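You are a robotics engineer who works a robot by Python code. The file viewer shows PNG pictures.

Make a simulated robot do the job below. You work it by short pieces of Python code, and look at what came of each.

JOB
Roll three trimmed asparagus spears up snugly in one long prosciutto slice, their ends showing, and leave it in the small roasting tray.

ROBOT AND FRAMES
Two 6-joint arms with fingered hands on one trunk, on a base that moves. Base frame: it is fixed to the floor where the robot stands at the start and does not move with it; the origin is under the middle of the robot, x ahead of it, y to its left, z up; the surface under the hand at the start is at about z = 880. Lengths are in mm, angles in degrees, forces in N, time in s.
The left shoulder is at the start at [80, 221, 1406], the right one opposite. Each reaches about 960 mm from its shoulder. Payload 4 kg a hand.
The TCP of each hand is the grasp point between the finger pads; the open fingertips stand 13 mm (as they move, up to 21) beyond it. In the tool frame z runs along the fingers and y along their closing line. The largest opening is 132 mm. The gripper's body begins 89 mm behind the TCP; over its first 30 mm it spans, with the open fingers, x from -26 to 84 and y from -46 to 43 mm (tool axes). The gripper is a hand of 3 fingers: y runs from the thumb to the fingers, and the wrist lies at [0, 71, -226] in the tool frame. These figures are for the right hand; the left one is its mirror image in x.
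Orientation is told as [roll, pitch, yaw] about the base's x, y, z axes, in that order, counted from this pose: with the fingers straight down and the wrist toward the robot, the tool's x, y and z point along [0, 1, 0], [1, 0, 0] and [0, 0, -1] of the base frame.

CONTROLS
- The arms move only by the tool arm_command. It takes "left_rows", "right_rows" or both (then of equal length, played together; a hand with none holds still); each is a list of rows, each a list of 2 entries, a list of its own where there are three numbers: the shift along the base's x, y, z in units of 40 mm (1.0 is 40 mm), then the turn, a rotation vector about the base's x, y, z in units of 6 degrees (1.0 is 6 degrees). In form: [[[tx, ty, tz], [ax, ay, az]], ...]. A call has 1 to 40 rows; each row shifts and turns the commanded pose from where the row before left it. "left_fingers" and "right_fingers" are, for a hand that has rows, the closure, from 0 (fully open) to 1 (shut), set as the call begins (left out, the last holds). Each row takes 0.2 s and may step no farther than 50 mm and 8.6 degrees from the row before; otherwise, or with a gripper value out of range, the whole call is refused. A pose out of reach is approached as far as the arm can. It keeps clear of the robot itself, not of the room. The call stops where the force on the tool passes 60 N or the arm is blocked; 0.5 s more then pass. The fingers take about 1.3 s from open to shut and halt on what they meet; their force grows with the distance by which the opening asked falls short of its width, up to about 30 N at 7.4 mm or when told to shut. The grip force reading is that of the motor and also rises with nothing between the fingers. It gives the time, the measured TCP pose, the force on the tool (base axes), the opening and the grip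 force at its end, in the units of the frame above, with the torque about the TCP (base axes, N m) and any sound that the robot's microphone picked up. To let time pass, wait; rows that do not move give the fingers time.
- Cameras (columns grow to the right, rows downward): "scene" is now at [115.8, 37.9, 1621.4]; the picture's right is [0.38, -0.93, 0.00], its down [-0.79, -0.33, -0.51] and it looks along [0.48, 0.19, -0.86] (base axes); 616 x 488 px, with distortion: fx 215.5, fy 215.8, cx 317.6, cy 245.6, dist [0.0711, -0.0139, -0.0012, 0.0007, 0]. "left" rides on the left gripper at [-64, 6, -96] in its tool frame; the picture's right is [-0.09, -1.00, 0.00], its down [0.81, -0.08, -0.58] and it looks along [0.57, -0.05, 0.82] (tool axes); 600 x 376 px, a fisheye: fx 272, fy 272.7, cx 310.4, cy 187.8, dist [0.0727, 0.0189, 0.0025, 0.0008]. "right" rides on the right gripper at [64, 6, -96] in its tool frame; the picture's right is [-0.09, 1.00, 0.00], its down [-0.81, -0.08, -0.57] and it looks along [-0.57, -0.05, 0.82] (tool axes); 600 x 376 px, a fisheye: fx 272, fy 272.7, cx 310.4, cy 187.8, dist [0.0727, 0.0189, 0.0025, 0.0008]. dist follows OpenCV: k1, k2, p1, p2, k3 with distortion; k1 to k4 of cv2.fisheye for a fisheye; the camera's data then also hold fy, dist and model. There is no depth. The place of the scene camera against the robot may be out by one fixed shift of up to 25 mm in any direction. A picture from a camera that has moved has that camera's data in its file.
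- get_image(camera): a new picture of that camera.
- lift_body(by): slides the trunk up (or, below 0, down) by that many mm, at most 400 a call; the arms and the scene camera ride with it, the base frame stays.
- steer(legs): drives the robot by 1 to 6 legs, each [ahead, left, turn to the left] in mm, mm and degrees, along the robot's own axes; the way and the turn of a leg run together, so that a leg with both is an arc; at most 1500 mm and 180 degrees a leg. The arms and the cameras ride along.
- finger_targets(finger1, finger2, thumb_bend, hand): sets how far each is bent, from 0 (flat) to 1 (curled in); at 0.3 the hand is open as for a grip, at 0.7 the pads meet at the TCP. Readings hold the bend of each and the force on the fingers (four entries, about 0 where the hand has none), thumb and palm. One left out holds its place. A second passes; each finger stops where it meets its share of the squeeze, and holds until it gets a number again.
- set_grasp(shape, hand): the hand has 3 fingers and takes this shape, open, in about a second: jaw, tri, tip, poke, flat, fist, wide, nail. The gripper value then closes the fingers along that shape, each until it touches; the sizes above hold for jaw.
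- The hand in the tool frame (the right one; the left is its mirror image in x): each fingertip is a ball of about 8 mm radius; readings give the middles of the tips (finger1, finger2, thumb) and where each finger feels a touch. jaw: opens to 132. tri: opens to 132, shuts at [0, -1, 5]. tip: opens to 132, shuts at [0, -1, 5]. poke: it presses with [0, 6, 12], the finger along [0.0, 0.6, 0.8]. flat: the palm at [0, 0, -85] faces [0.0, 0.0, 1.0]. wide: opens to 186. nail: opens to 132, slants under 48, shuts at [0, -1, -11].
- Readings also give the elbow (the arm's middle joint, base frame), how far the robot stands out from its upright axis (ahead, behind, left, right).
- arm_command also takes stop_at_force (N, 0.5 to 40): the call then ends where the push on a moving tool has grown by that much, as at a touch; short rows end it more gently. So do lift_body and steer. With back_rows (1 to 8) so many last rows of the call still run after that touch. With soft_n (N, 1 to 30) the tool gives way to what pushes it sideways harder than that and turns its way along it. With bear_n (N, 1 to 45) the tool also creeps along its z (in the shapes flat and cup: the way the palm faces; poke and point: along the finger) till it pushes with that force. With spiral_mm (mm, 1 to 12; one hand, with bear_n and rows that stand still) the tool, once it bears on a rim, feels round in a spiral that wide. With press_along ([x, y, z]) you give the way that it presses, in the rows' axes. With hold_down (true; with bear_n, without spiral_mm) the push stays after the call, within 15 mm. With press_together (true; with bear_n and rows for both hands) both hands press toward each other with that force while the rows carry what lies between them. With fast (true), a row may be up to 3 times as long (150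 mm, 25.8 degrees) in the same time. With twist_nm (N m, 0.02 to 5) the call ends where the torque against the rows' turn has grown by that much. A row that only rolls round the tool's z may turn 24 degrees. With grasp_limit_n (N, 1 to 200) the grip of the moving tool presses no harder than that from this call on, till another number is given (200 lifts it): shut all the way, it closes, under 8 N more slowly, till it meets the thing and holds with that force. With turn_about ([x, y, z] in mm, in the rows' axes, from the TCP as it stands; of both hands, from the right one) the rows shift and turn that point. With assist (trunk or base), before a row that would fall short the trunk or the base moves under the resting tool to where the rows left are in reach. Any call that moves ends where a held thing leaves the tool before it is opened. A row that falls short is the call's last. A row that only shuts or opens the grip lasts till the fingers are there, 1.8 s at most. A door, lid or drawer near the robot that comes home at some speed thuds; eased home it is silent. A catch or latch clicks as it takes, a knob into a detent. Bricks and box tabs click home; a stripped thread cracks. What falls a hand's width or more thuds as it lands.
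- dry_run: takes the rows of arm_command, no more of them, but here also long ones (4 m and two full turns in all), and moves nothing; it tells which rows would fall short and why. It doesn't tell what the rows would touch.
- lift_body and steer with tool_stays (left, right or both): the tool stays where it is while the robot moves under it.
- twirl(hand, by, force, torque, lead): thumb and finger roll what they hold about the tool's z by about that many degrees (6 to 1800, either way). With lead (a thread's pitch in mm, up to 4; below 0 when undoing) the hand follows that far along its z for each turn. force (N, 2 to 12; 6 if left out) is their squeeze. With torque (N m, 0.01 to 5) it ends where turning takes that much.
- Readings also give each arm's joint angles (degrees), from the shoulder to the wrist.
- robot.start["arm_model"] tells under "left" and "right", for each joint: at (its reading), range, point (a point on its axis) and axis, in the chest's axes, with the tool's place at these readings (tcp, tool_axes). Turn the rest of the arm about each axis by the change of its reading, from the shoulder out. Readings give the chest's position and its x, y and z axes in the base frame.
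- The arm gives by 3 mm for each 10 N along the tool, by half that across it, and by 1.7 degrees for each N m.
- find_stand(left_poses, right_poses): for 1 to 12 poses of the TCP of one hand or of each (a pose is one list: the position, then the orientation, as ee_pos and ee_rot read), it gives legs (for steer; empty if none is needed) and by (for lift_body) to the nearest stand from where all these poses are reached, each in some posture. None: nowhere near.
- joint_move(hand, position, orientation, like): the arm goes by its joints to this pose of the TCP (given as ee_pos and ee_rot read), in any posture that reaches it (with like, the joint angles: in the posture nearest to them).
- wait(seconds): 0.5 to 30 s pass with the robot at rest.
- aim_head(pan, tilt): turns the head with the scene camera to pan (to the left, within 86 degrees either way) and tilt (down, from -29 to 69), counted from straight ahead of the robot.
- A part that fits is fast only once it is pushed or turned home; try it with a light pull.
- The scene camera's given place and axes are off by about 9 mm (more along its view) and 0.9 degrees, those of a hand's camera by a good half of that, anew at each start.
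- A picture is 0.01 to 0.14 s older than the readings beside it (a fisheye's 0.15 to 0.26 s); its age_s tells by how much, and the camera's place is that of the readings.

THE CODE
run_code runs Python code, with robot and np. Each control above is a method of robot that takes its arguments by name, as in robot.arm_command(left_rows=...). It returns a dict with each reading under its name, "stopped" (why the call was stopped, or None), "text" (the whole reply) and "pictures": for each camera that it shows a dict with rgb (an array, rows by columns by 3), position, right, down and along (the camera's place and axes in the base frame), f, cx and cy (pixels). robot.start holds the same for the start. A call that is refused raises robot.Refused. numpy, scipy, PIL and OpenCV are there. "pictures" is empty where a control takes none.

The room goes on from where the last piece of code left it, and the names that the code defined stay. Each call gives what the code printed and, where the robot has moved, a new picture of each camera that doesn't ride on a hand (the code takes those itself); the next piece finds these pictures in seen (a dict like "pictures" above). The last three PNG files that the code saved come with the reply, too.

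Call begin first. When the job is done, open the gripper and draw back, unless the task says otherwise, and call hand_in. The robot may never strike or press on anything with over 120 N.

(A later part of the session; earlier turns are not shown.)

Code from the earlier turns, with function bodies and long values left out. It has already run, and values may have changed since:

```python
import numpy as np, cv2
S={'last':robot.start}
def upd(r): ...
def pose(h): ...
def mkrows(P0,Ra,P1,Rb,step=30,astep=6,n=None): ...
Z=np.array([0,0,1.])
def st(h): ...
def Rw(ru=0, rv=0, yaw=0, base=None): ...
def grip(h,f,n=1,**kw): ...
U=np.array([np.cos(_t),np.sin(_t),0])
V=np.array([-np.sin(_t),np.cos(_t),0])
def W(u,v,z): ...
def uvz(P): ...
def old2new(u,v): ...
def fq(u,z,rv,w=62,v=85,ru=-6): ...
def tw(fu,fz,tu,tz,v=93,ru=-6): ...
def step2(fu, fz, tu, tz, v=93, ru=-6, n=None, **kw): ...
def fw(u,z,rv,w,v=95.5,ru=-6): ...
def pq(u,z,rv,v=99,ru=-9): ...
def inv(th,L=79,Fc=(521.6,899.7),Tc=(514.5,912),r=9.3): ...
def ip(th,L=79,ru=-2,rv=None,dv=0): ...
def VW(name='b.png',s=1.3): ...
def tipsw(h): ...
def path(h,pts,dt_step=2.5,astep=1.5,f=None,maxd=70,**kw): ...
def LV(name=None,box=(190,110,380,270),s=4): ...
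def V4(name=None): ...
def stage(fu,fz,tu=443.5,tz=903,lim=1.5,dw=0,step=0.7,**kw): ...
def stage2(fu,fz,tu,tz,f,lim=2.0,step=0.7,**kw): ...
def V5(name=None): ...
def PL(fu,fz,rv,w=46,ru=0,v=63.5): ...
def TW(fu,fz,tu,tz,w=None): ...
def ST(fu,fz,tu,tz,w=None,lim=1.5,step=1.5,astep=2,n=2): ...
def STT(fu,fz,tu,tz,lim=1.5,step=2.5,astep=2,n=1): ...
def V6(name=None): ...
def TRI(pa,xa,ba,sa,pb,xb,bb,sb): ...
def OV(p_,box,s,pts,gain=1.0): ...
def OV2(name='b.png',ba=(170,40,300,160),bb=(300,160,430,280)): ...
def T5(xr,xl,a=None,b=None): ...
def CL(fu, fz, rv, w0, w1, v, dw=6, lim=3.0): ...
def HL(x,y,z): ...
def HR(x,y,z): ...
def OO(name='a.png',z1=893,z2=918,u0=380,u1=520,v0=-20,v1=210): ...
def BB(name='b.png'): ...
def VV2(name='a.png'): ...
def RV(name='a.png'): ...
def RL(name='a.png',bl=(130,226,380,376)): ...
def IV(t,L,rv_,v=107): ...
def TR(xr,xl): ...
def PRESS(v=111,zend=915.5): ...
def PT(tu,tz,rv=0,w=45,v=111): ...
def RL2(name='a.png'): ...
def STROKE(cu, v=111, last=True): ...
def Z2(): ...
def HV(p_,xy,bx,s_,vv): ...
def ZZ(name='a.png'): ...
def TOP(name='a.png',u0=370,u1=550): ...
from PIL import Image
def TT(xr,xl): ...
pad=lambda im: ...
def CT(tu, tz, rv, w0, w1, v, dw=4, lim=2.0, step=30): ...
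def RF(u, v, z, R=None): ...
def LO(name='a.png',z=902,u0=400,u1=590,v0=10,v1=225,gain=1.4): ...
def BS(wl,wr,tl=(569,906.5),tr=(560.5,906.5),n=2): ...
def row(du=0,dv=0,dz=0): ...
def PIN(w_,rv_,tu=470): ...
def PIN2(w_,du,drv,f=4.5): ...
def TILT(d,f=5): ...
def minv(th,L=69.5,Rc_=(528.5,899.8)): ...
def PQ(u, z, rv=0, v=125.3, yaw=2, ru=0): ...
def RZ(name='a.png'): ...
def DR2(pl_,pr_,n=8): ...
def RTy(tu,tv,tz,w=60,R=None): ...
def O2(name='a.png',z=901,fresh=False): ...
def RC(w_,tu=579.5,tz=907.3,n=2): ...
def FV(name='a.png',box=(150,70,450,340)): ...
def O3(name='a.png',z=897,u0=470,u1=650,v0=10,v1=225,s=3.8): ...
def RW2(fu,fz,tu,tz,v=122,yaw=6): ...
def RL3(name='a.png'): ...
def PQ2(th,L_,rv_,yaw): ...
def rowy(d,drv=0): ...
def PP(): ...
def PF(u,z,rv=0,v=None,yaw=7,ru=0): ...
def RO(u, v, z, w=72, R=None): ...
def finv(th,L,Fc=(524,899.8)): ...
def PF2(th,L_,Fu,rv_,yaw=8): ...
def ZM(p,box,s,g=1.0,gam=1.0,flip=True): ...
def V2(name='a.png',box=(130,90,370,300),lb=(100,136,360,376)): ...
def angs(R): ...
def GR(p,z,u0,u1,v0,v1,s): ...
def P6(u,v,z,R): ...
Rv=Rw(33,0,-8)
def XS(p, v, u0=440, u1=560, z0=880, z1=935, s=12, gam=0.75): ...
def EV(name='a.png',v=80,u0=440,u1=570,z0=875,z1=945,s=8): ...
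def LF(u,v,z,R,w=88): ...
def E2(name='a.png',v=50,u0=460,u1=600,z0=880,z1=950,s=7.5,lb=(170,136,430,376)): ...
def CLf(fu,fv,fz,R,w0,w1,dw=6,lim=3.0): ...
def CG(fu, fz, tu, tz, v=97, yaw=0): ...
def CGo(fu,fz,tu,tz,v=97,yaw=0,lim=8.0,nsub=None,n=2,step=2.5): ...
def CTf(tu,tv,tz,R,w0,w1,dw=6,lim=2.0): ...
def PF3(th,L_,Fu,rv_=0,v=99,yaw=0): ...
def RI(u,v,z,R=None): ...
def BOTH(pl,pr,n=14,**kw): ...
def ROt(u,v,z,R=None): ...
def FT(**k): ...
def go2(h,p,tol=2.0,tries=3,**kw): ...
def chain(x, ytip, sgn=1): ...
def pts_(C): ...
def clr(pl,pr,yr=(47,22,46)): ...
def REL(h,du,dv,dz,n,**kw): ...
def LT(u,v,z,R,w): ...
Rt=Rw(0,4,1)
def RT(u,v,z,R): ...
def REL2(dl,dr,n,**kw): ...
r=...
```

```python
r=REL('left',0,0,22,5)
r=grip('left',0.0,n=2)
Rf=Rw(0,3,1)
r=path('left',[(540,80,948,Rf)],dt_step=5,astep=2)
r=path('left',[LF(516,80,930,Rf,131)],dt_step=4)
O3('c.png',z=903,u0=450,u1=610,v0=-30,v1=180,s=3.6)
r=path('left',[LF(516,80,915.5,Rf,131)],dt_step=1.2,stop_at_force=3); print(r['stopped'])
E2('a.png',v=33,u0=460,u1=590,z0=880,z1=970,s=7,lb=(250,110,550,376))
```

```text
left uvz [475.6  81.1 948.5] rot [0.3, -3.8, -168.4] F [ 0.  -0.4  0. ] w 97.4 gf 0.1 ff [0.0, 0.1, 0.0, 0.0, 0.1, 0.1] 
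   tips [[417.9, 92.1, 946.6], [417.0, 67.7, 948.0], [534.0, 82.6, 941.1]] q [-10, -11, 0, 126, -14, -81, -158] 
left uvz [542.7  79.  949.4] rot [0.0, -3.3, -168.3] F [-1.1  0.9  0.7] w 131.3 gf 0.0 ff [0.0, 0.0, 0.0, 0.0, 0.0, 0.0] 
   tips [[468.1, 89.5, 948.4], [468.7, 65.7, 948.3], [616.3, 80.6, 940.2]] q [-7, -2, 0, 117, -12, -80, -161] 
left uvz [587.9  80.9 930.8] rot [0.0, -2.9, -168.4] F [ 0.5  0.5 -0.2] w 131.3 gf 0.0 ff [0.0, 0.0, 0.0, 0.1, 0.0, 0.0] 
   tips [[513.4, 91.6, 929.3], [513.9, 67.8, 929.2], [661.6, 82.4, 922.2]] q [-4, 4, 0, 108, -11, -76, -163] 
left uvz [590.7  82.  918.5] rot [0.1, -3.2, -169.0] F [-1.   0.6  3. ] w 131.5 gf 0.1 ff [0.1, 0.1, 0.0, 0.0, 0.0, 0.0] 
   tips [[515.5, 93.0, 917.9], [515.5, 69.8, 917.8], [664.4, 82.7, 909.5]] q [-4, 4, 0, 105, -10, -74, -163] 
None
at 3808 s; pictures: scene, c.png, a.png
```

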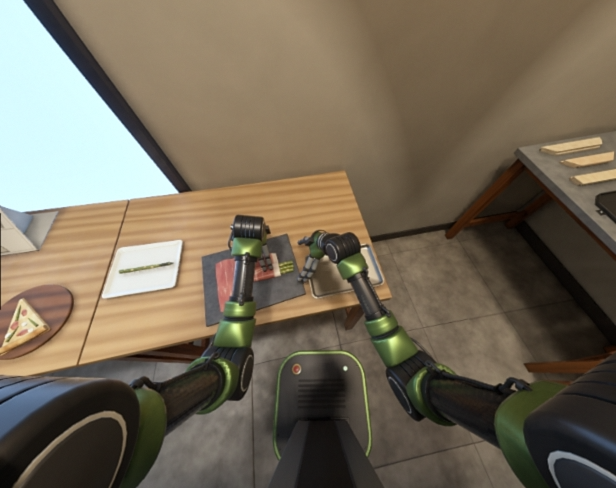

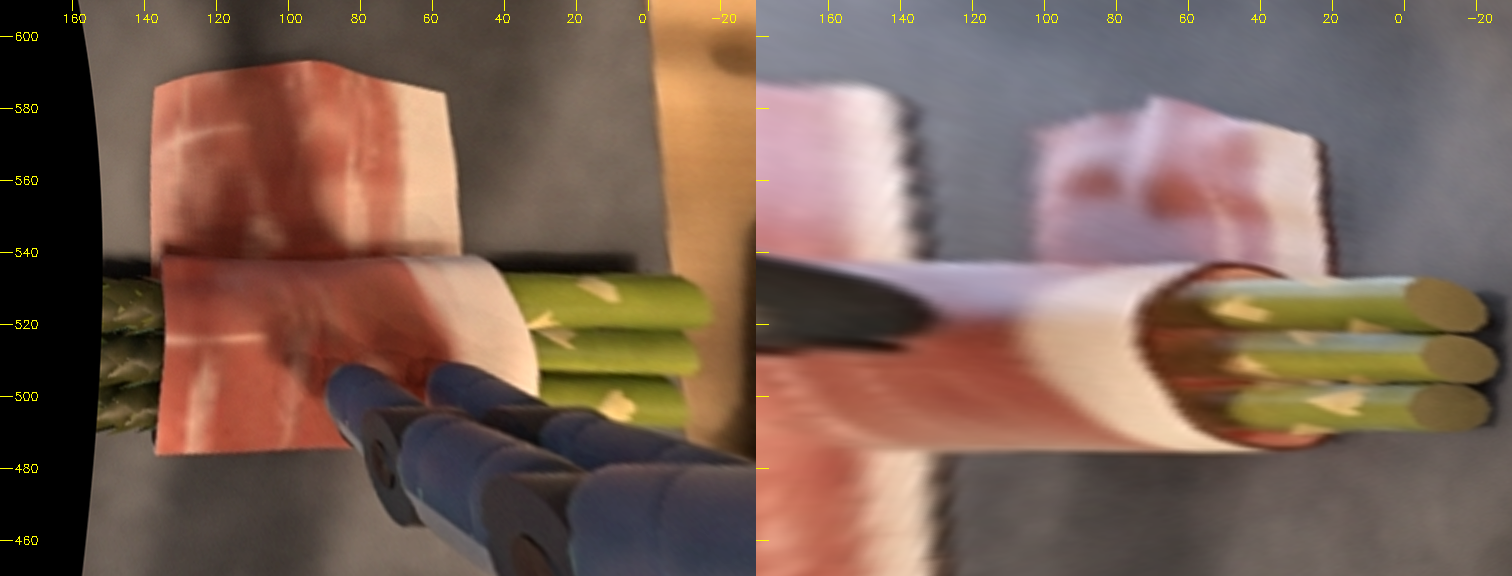

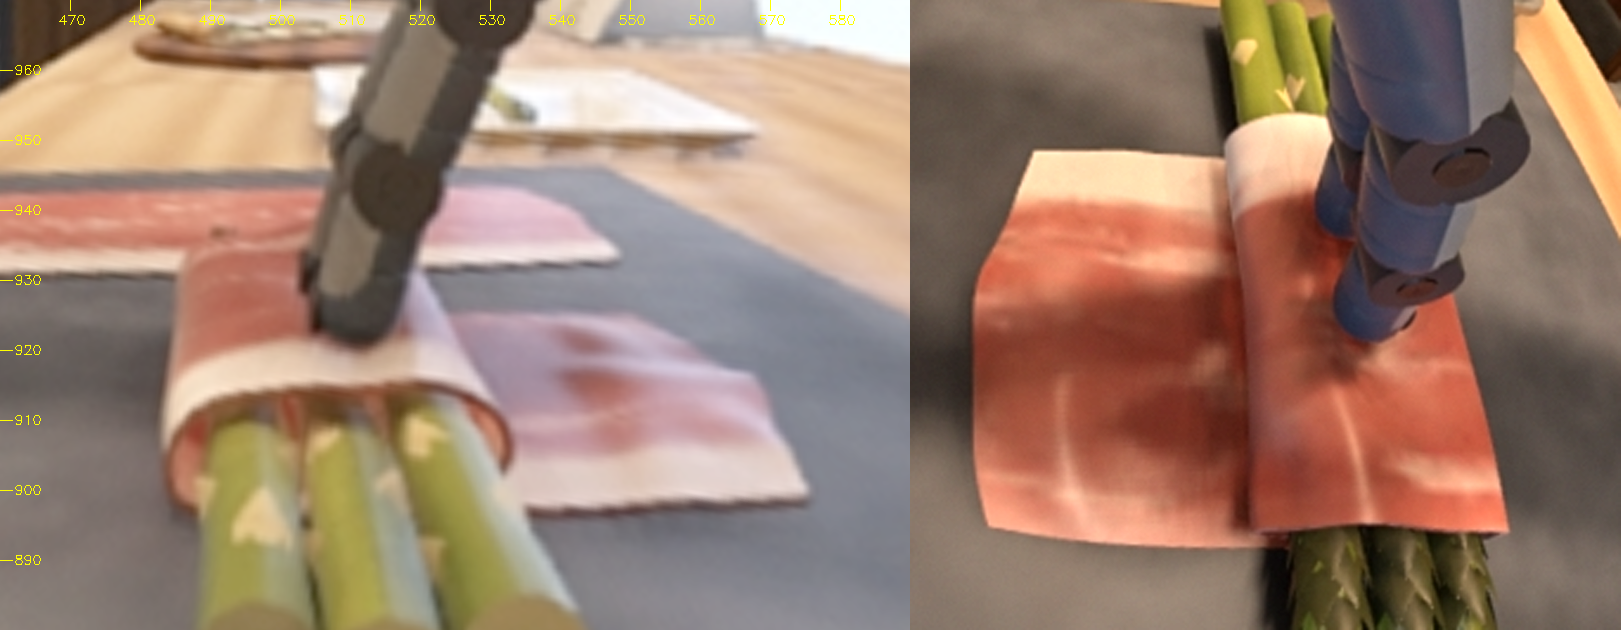

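```python
for i,d in enumerate(((9,0.1,0),(9,0.1,0.3),(8,0.1,0))):
    r=REL('left',*d,5)
    if i==1: E2('a.png',v=33,u0=460,u1=590,z0=880,z1=970,s=7,lb=(250,110,550,376))
    if r['left_ft_force'][2]>8: break
E2('b.png',v=33,u0=460,u1=590,z0=880,z1=970,s=7,lb=(250,110,550,376))
```

```text
left uvz [599.3  81.9 917.9] rot [0.0, -3.7, -168.9] F [-0.5 -0.2  5.7] w 131.3 gf 0.1 ff [0.0, 0.1, 0.0, 0.1, 0.0, 0.1] 
   tips [[525.4, 93.0, 917.8], [525.3, 69.3, 917.9], [673.0, 82.8, 908.2]] q [-3, 5, 0, 104, -10, -74, -164] 
left uvz [607.6  83.6 919.5] rot [0.1, -3.8, -168.9] F [-0.4  0.1  6.2] w 131.5 gf 0.1 ff [0.1, 0.1, 0.0, 0.1, 0.1, 0.0] 
   tips [[534.2, 94.6, 918.1], [535.1, 71.4, 919.8], [681.2, 84.5, 909.7]] q [-3, 6, 0, 102, -10, -74, -164] 
left uvz [617.2  82.5 917.7] rot [0.1, -3.4, -169.1] F [1.3 0.9 4.3] w 131.7 gf 0.1 ff [0.1, 0.0, 0.0, 0.0, 0.0, 0.0] 
   tips [[544.3, 93.7, 917.2], [542.5, 69.5, 916.2], [690.8, 83.1, 908.4]] q [-3, 7, 0, 101, -10, -73, -164]
at 3814 s; pictures: scene, a.png, b.png
```

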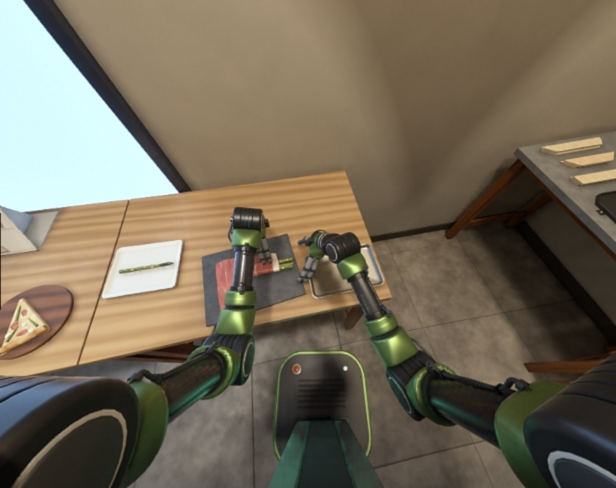

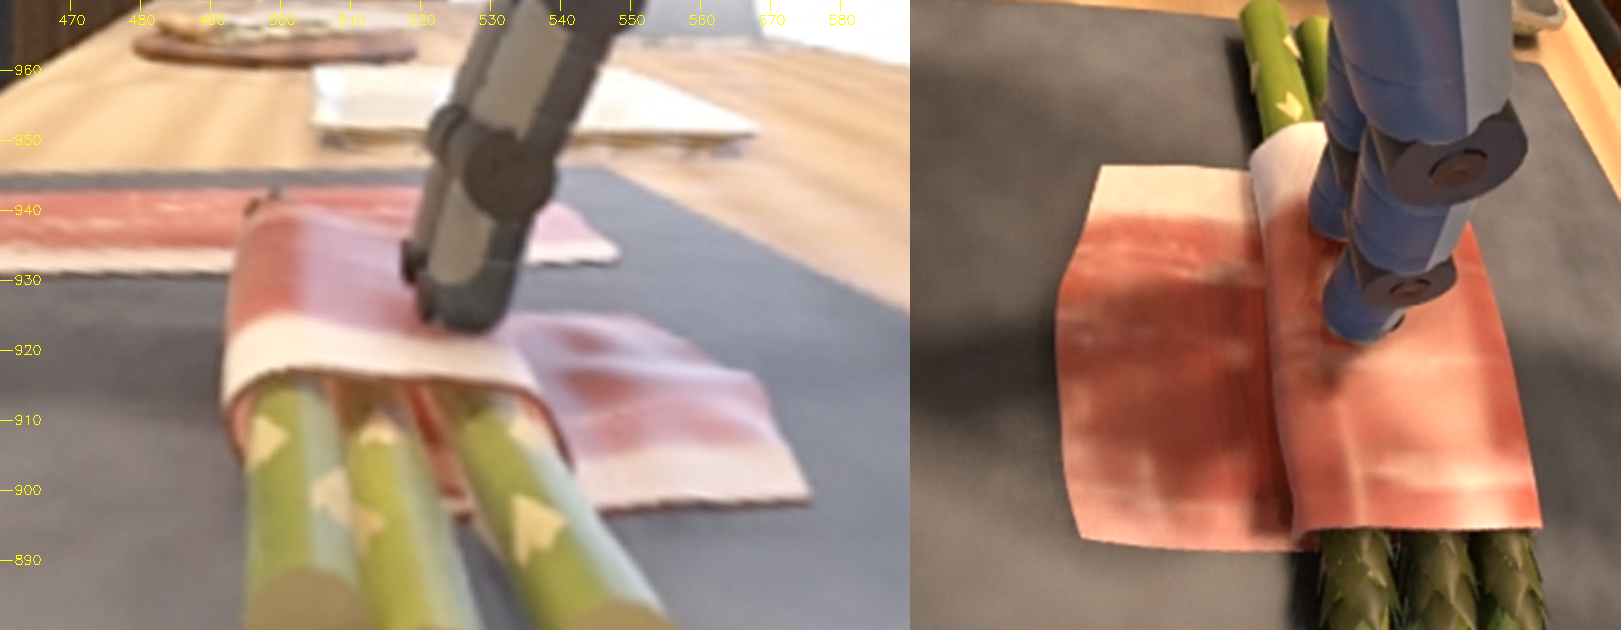

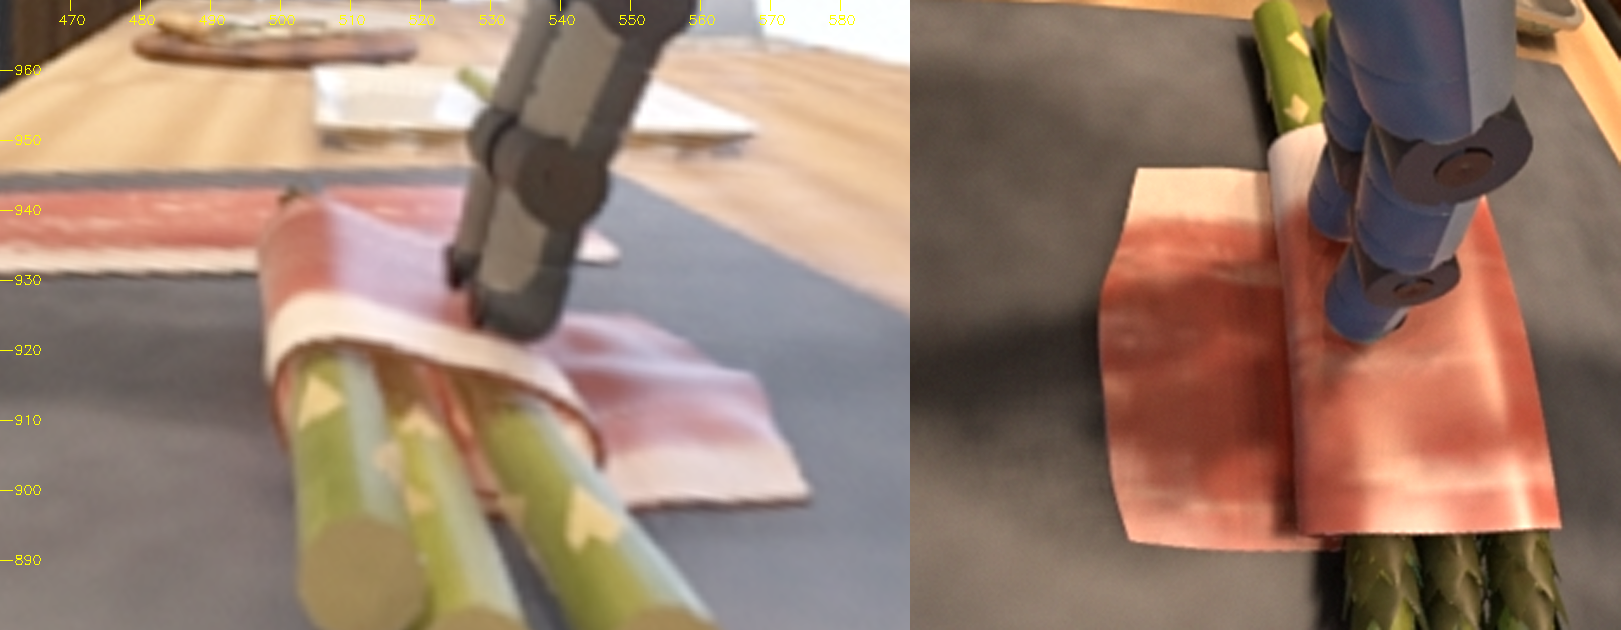

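```python
O3('c.png',z=903,u0=460,u1=620,v0=-40,v1=170,s=3.6)
Image.fromarray(np.hstack([XS(S['R'],-17,485,565,880,935,9),XS(S['R'],33,485,565,880,935,9)])).save('a.png')
Image.fromarray(S['L']['rgb']).resize((1200,752)).save('b.png')
```

```text
at 3815 s; pictures: scene, c.png, a.png, b.png
```

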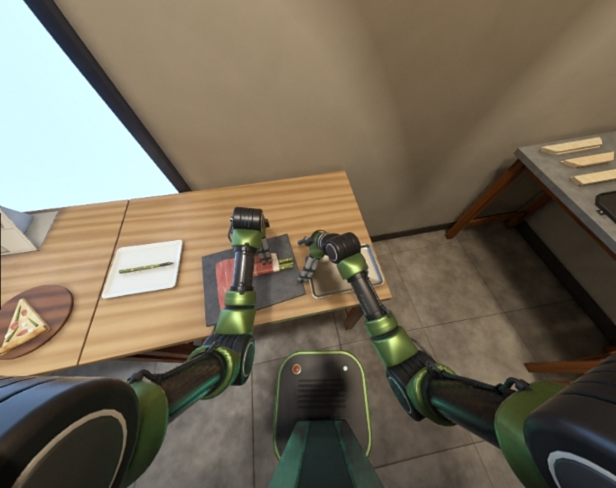

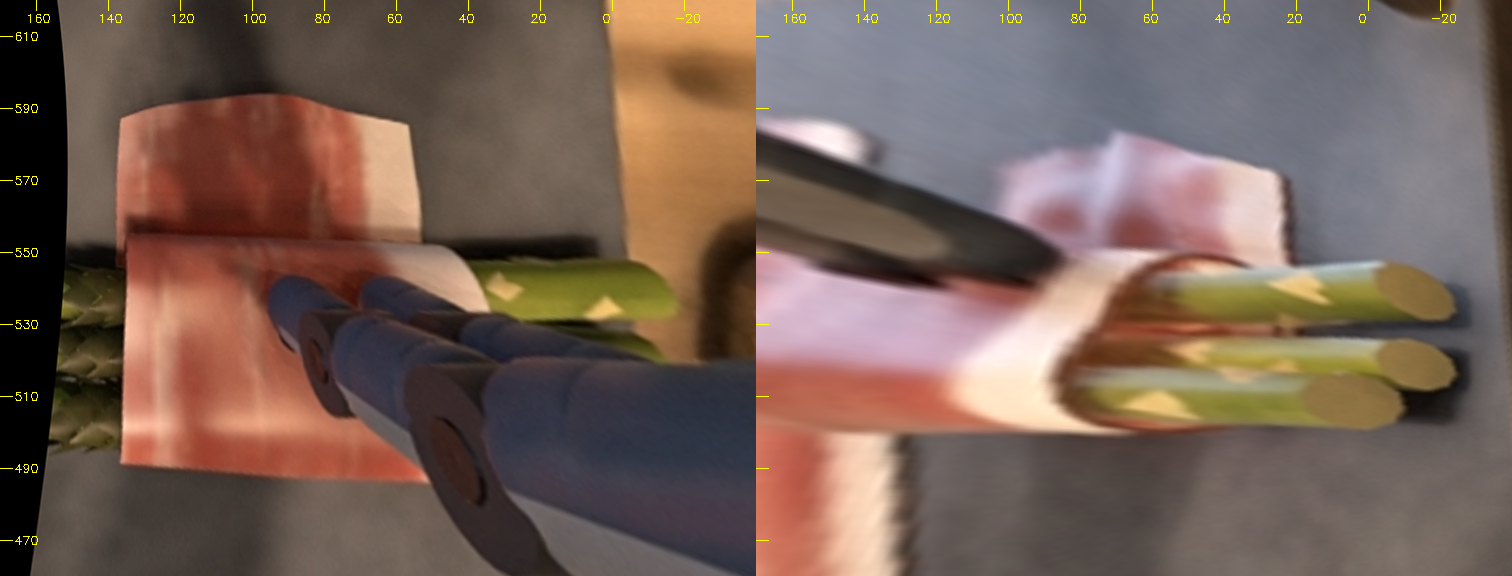

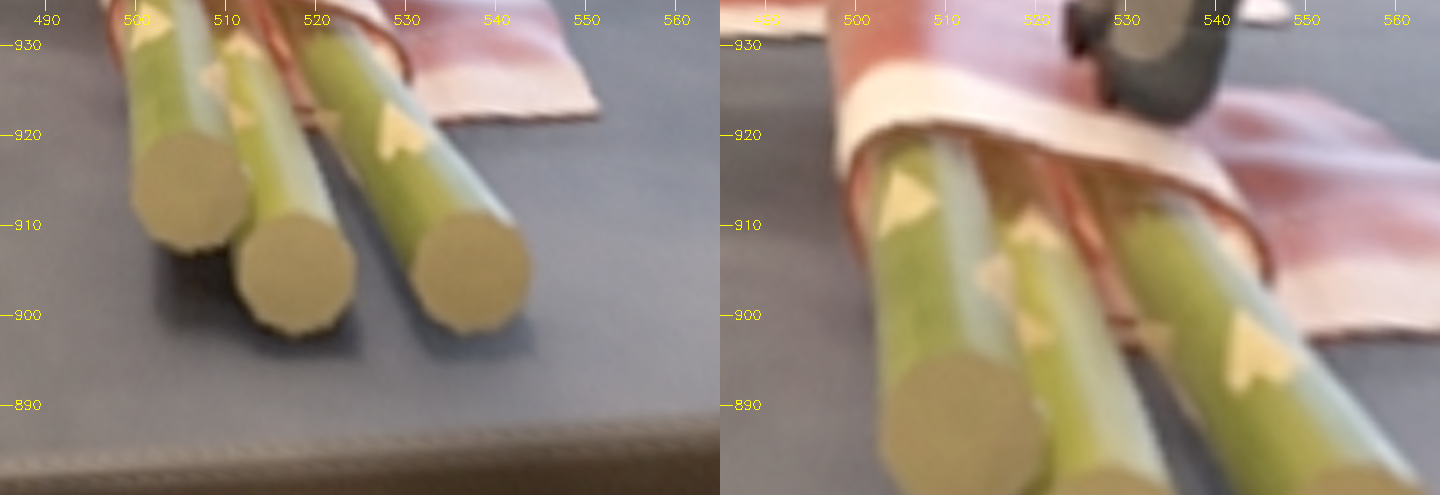

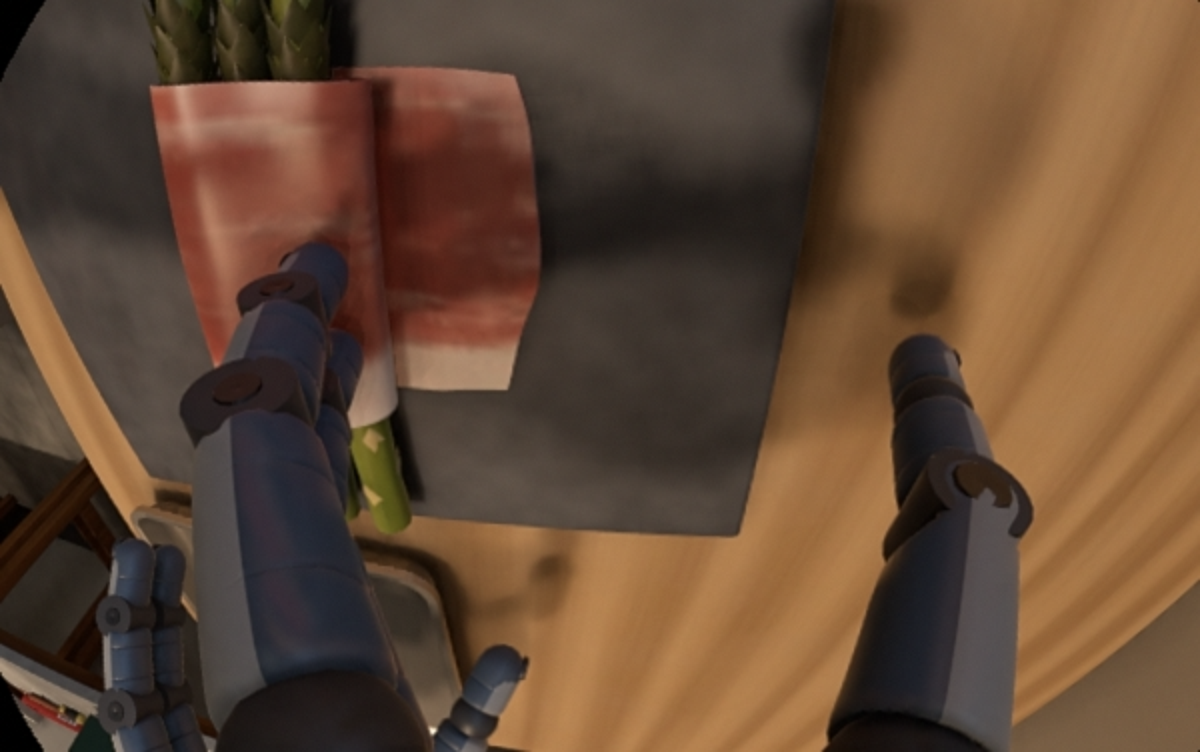

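```python
r=FT(finger1=0.38)
Ro=Rw(38,0,-10)
pA=ROt(478,-30,935,Ro); pB=ROt(478,70,930,Ro); pC=ROt(480,70,901.5,Ro); pD=ROt(515,70,910,Ro)
for p in (pA,pB,pC,pD):
    print(np.round(p[:3],0),np.round([uvz(W(*p[:3])+Ro@np.array(t)) for t in S['last']['right_fingertips']],0).tolist())
rows=[];a,Ra=pose('right')
for p in (pA,pB,pC,pD):
    rows+=mkrows(a,Ra,W(*p[:3]),p[3],30,8); a,Ra=W(*p[:3]),p[3]
print(robot.dry_run(right_rows=rows)['text'][:300])
def clr2(pl,pr,yl,yr):
    Lp=np.vstack([pts_(c) for c in (chain(12,yl),chain(-12,yl),chain(0,yl,-1))])@pl[3].T+W(*pl[:3]); out=[]
    for c in (chain(12,yr[0]),chain(-12,yr[1]),chain(0,yr[2],-1)):
        Rp_=pts_(c)@pr[3].T+W(*pr[:3]); out.append(np.linalg.norm(Lp[:,None]-Rp_[None],axis=2).min())
    return np.round(out,0)
pl=(*uvz(pose('left')[0]),pose('left')[1])
for p in (pA,pB,pC,pD): print(clr2(pl,p,74,(61,74,74)))
```

```text
right uvz [508.8 -43.8 938. ] rot [-32.8, -0.5, -177.1] F [ 0.2  0.2 -0.8] w 122.5 gf 0.1 ff [0.1, 0.0, 0.0, 0.0, 0.1, 0.0] 
   tips [[446.1, -43.2, 928.3], [437.7, -20.9, 940.8], [582.9, -51.2, 934.1]] q [-25, 0, 0, 106, 12, -58, -149] 
[540. -34. 946.] [[478.0, -30.0, 935.0], [470.0, -9.0, 949.0], [614.0, -44.0, 943.0]]
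[540.  66. 941.] [[478.0, 70.0, 930.0], [470.0, 91.0, 944.0], [614.0, 56.0, 938.0]]
[542.  66. 912.] [[480.0, 70.0, 902.0], [472.0, 91.0, 916.0], [616.0, 56.0, 909.0]]
[577.  66. 921.] [[515.0, 70.0, 910.0], [507.0, 91.0, 924.0], [651.0, 56.0, 918.0]]
every row is in reach
right fingertips at the last pose, as now bent (base frame): [[468.0, 230.0, 909.0], [456.0, 249.0, 923.0], [605.0, 240.0, 917.0]]
[117. 106. 131.]
[64. 72. 55.]
[64. 66. 62.]
[28. 36. 48.]
at 3819 s; pictures: scene
```

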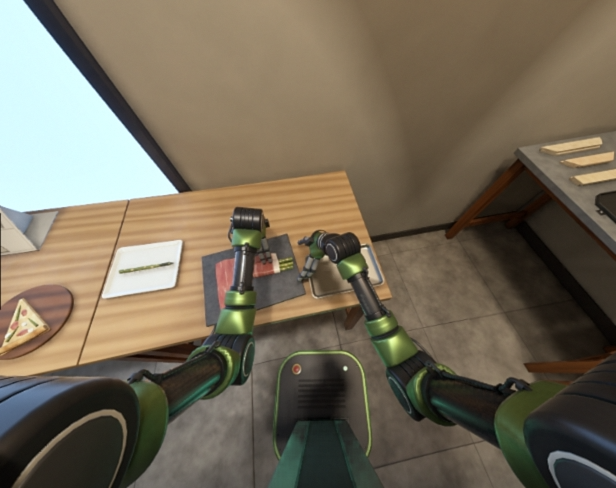

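```python
r=path('right',[pA],dt_step=4,astep=2)
r=path('right',[ROt(478,20,932,Ro),pB],dt_step=4)
r=path('right',[ROt(480,70,901.0,Ro)],dt_step=1.5,stop_at_force=2.5); print(r['stopped']); st('left')
FV('a.png',box=(100,20,400,290))
```

```text
right uvz [541.3 -33.4 944.4] rot [-38.0, -0.1, -179.4] F [-0.2 -0.6  0.6] w 121.8 gf 0.1 ff [0.0, 0.0, 0.1, 0.1, 0.1, 0.0] 
   tips [[479.8, -28.8, 933.5], [471.1, -8.0, 947.8], [615.0, -43.5, 941.2]] q [-24, 3, 0, 102, 15, -54, -148] 
right uvz [541.5  66.  941.3] rot [-38.0, 0.2, -180.0] F [ 0.7 -0.4 -0.2] w 121.8 gf 0.1 ff [0.1, 0.0, 0.1, 0.0, 0.1, 0.1] 
   tips [[480.2, 71.3, 930.1], [471.6, 92.2, 944.4], [615.1, 55.1, 938.5]] q [-37, 8, 0, 96, 1, -50, -131] 
right uvz [541.7  66.6 912.4] rot [-38.0, 0.0, -179.4] F [1.3 0.1 0.2] w 121.3 gf 0.1 ff [0.0, 0.1, 0.0, 0.0, 0.1, 0.0] 
   tips [[480.3, 71.2, 901.4], [471.5, 92.0, 915.7], [615.5, 56.5, 909.4]] q [-37, 8, 0, 91, 2, -46, -132] STOP stopped in row 20 (right hand): the force on the tool changed by as much as was asked; the commanded pose now lies on the row's line, as far along as the tool got
stopped in row 20 (right hand): the force on the tool changed by as much as was asked; the commanded pose now lies on the row's line, as far along as the tool got
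left uvz [617.7  80.8 919.1] rot [0.1, -3.6, -169.0] F [0.6 0.3 0.8] w 131.5 gf 0.1 ff [0.0, 0.1, 0.1, 0.0, 0.1, 0.0] 
   tips [[543.1, 91.9, 918.6], [543.1, 68.2, 918.4], [691.3, 81.6, 909.6]] q [-3, 8, 0, 101, -10, -73, -164] STOP stopped in row 20 (right hand): the force on the tool changed by as much as was asked; the commanded pose now lies on the row's line, as far along as the tool got
at 3833 s; pictures: scene, a.png
```

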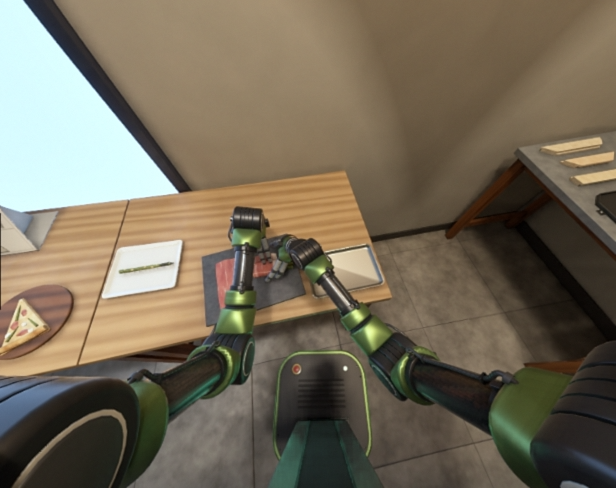

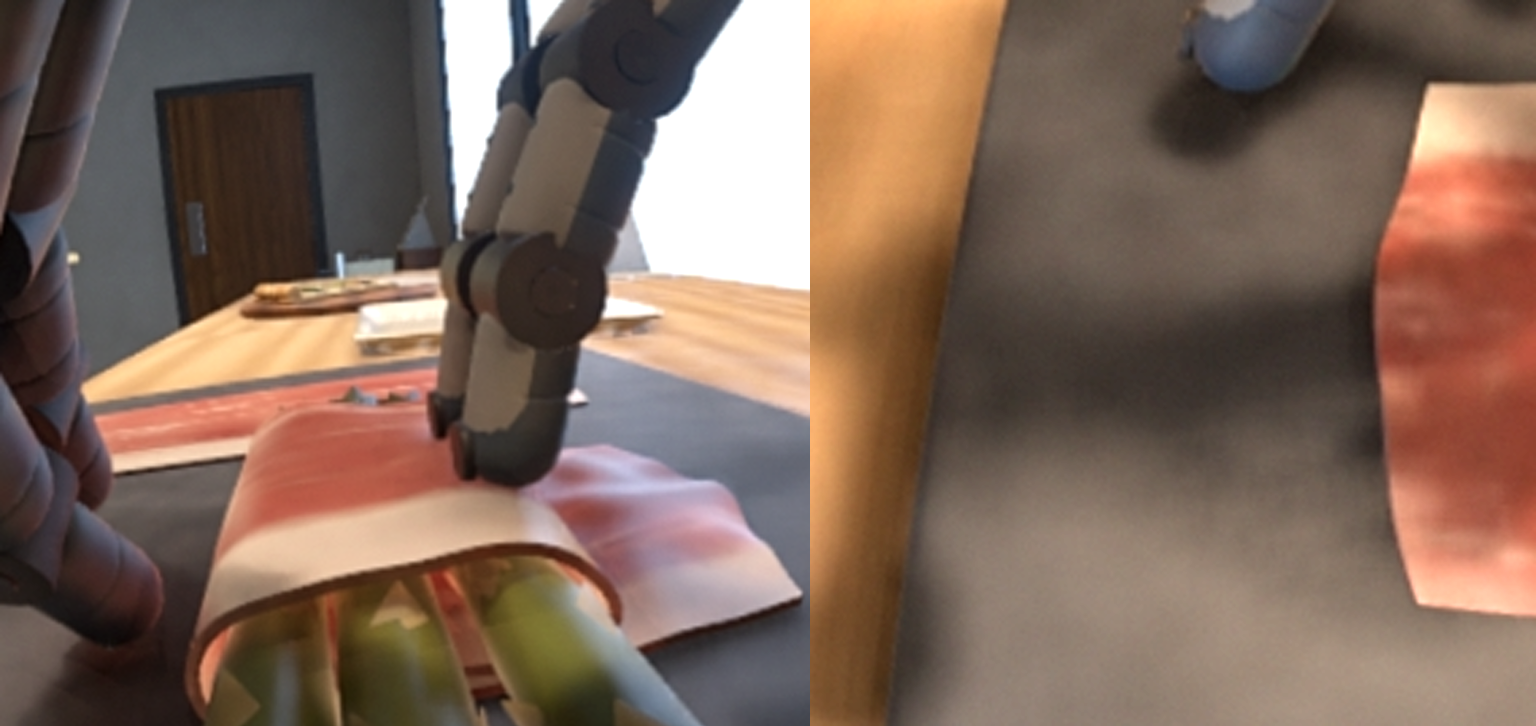

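```python
E2('a.png',v=34,u0=470,u1=590,z0=880,z1=950,s=8,lb=(290,110,560,376)); O3('c.png',z=901,u0=460,u1=620,v0=-40,v1=170,s=3.6)
```

```text
at 3834 s; pictures: scene, a.png, c.png
```

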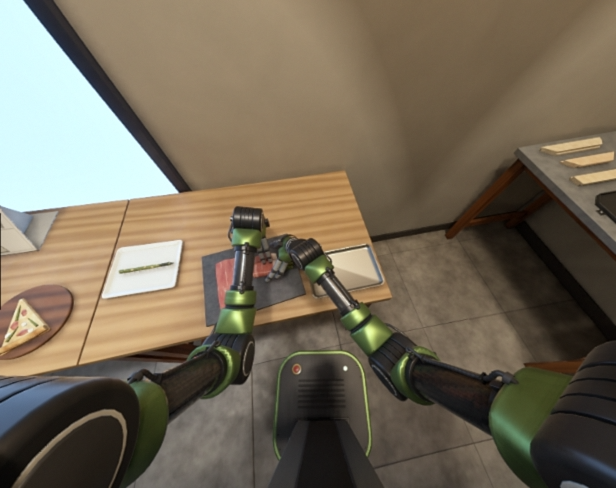

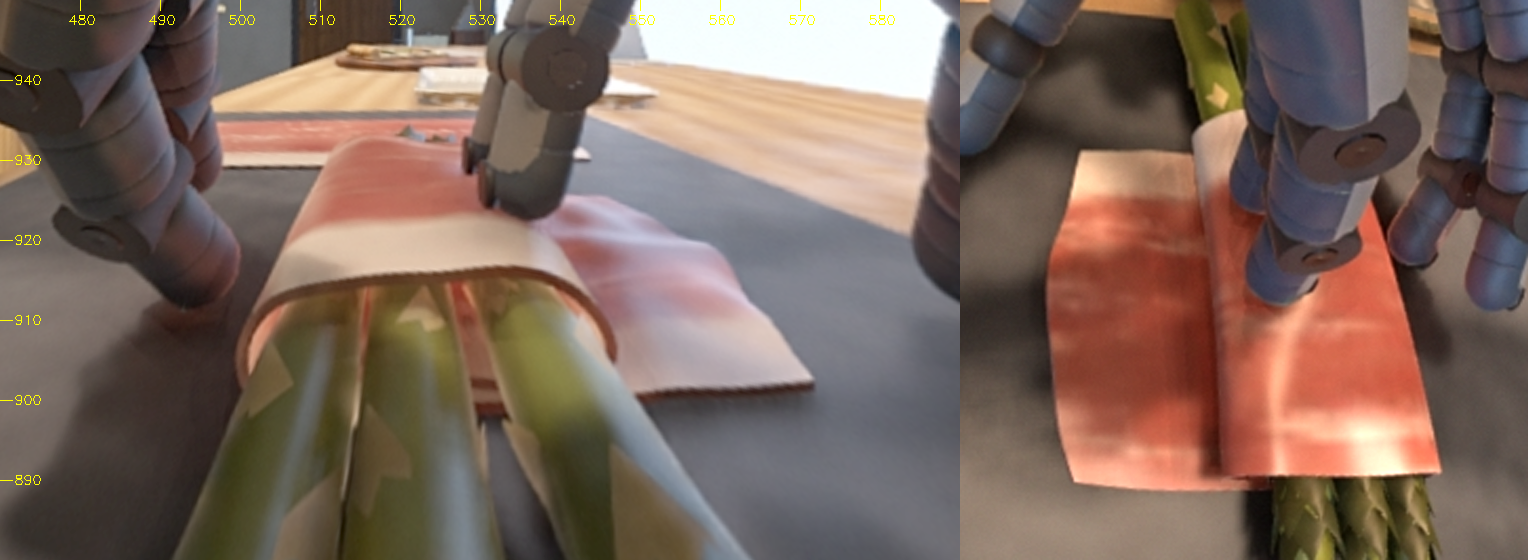

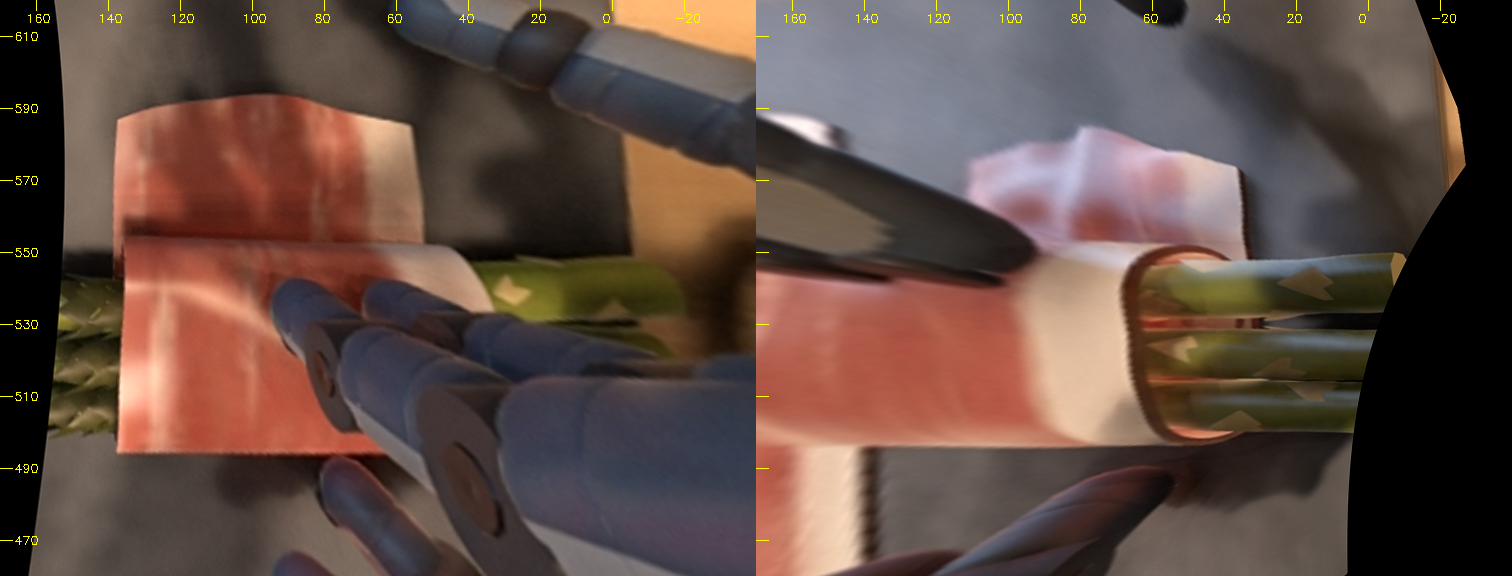

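```python
r=REL2((0,0,-1.8),(6,0,0.3),3)
r=REL2((5,0,-0.8),(1,0,0),4)
E2('a.png',v=34,u0=470,u1=590,z0=880,z1=950,s=8,lb=(290,110,560,376))
r=REL2((4,0,-1.2),(3,0,0),4)
E2('b.png',v=34,u0=470,u1=590,z0=880,z1=950,s=8,lb=(290,110,560,376))
```

```text
left uvz [617.6  80.9 918.4] rot [0.3, -3.7, -169.1] F [ 1.4 -0.7  3.6] w 131.6 gf 0.1 ff [0.0, 0.1, 0.0, 0.1, 0.0, 0.0] 
   tips [[542.1, 92.5, 918.7], [542.3, 68.6, 918.2], [691.2, 81.5, 908.7]] q [-3, 8, 0, 101, -10, -73, -164] 
right uvz [546.8  66.  912.3] rot [-38.0, 0.0, -179.4] F [0.2 0.5 0.4] w 121.8 gf 0.2 ff [0.0, 0.0, 0.1, 0.0, 0.1, 0.0] 
   tips [[485.4, 70.7, 901.3], [476.6, 91.5, 915.6], [620.5, 55.9, 909.3]] q [-37, 8, 0, 90, 2, -45, -133] 
left uvz [620.7  81.7 917.4] rot [0.2, -4.0, -169.1] F [0.9 0.4 4.9] w 131.5 gf 0.0 ff [0.1, 0.0, 0.0, 0.0, 0.1, 0.0] 
   tips [[546.9, 93.2, 918.4], [546.2, 69.1, 917.9], [694.2, 82.3, 907.3]] q [-3, 8, 0, 100, -10, -73, -164] 
right uvz [548.1  65.7 912.7] rot [-38.0, 0.1, -179.4] F [ 0.3  0.1 -0.5] w 121.7 gf 0.0 ff [0.1, 0.0, 0.1, 0.1, 0.0, 0.1] 
   tips [[486.7, 70.3, 901.6], [478.0, 91.1, 915.9], [621.9, 55.6, 909.8]] q [-37, 8, 0, 90, 2, -45, -133] 
left uvz [625.6  81.8 918. ] rot [0.0, -3.9, -169.1] F [1.3 0.1 4.7] w 132.0 gf 0.0 ff [0.0, 0.0, 0.0, 0.0, 0.0, 0.0] 
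   tips [[551.8, 93.3, 918.9], [551.1, 69.2, 918.4], [699.2, 82.4, 908.1]] q [-2, 9, 0, 99, -9, -73, -164] 
right uvz [551.9  65.4 914.1] rot [-38.0, 0.1, -179.4] F [-0.1  0.2  0. ] w 121.7 gf 0.0 ff [0.0, 0.0, 0.1, 0.1, 0.0, 0.1] 
   tips [[490.5, 70.0, 903.0], [481.8, 90.8, 917.3], [625.7, 55.3, 911.2]] q [-36, 9, 0, 90, 3, -45, -133]
at 3838 s; pictures: scene, a.png, b.png
```

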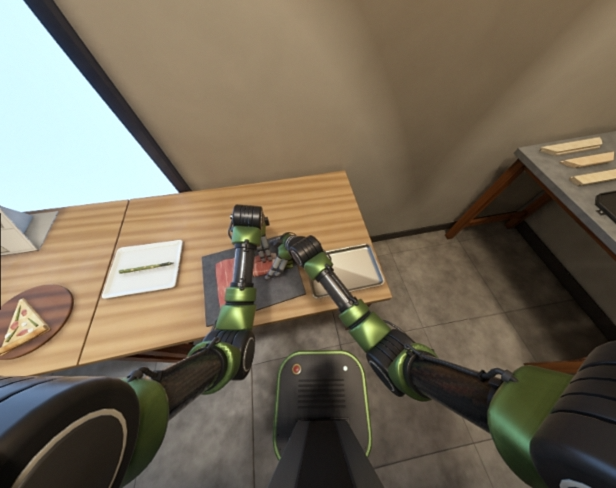

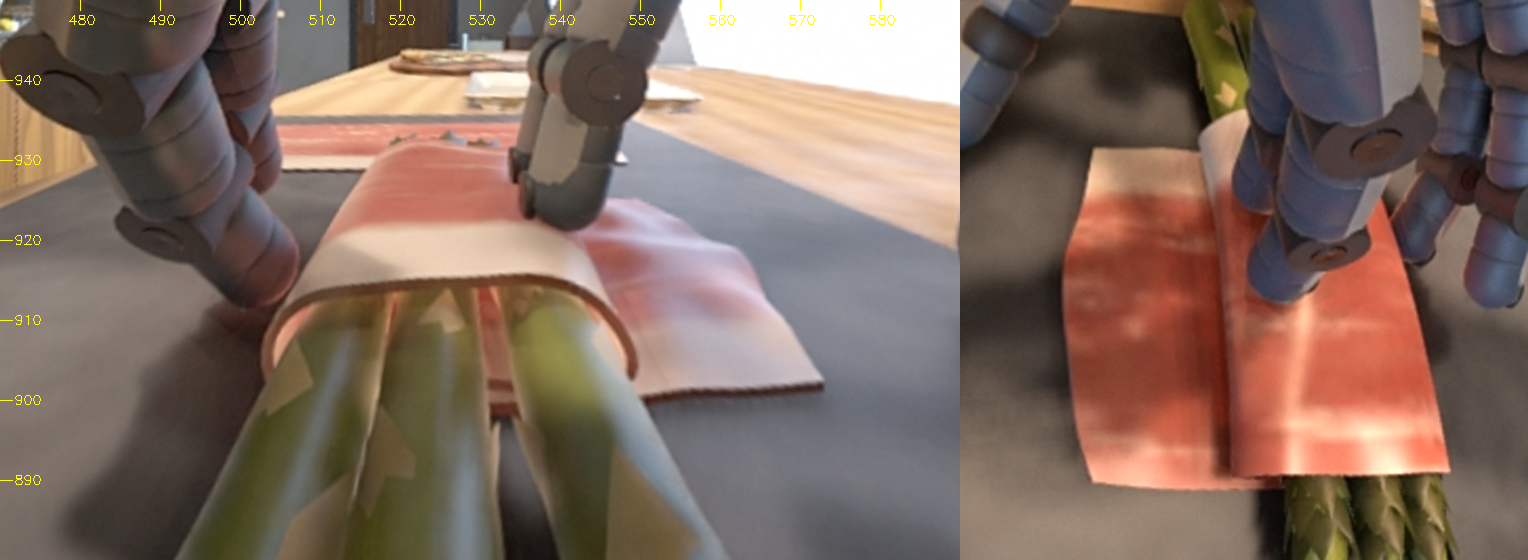

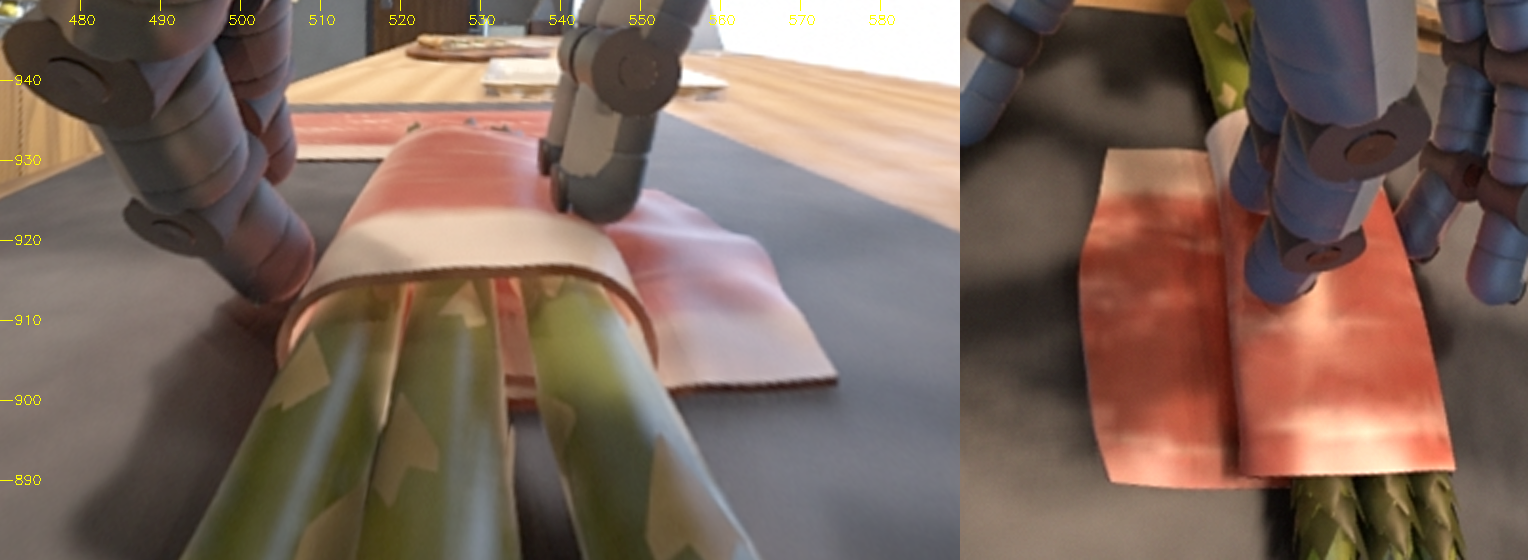

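```python
for i in range(4):
    r=REL2((0,0,0),(2.5,0,-0.3),2)
    if r['right_ft_force'][0]<-1.5 or r['right_finger forces'][0]>1.0: break
E2('a.png',v=34,u0=480,u1=600,z0=880,z1=950,s=8,lb=(290,110,560,376))
```

```text
left uvz [625.7  81.9 918. ] rot [0.0, -3.9, -169.1] F [1.3 0.9 3.8] w 131.9 gf 0.0 ff [0.1, 0.0, 0.1, 0.1, 0.1, 0.0] 
   tips [[551.1, 93.1, 917.0], [551.2, 69.3, 918.4], [699.3, 82.5, 908.1]] q [-2, 9, 0, 99, -9, -73, -164] 
right uvz [553.2  65.9 912. ] rot [-38.0, 0.1, -179.4] F [-0.5  0.2 -0.8] w 121.7 gf 0.2 ff [0.0, 0.0, 0.0, 0.0, 0.0, 0.1] 
   tips [[491.8, 70.5, 900.9], [483.0, 91.3, 915.2], [626.9, 55.8, 909.1]] q [-36, 9, 0, 89, 3, -45, -133] 
left uvz [625.5  81.8 917.9] rot [0.1, -3.9, -169.1] F [0.9 0.4 4.5] w 131.9 gf 0.1 ff [0.1, 0.0, 0.0, 0.0, 0.0, 0.0] 
   tips [[551.9, 93.1, 918.6], [550.3, 69.0, 918.0], [699.1, 82.4, 908.0]] q [-2, 9, 0, 99, -9, -73, -164] 
right uvz [555.   66.5 911.9] rot [-38.0, 0.0, -179.4] F [ 0.2 -0.1  1.2] w 122.1 gf 0.1 ff [0.3, 0.0, 0.1, 0.0, 0.0, 0.0] 
   tips [[493.2, 70.2, 900.4], [484.8, 92.0, 915.2], [628.8, 56.5, 908.9]] q [-36, 10, 0, 88, 3, -45, -133] 
left uvz [625.5  81.7 917.8] rot [0.1, -3.9, -169.1] F [-0.  -0.1  2.3] w 132.0 gf 0.1 ff [0.0, 0.1, 0.1, 0.1, 0.0, 0.0] 
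   tips [[549.7, 93.4, 917.7], [553.2, 69.2, 916.9], [699.1, 82.3, 907.9]] q [-2, 9, 0, 99, -9, -73, -164] 
right uvz [557.8  66.  912.4] rot [-38.0, 0.0, -179.4] F [-0.8 -0.8  1. ] w 122.2 gf 0.3 ff [0.4, 0.0, 0.1, 0.0, 0.0, 0.1] 
   tips [[496.0, 69.7, 900.9], [487.6, 91.5, 915.7], [631.5, 55.9, 909.4]] q [-36, 10, 0, 88, 3, -45, -133] 
left uvz [626.6  82.3 914.8] rot [0.1, -3.6, -168.9] F [ 2.8 -0.2  1.2] w 131.5 gf 0.0 ff [0.0, 0.0, 0.0, 0.0, 0.0, 0.0] 
   tips [[553.3, 93.2, 913.5], [553.3, 69.9, 914.4], [700.2, 83.1, 905.3]] q [-2, 9, 0, 99, -10, -72, -164] 
right uvz [559.8  65.4 912.4] rot [-38.0, 0.1, -179.4] F [-1.9 -0.3 -0.4] w 124.5 gf 0.0 ff [0.0, 0.1, 0.0, 0.0, 0.0, 0.1] 
   tips [[495.0, 69.4, 902.1], [489.6, 90.9, 915.6], [633.6, 55.4, 909.5]] q [-36, 10, 0, 88, 3, -45, -134]
at 3843 s; pictures: scene, a.png
```

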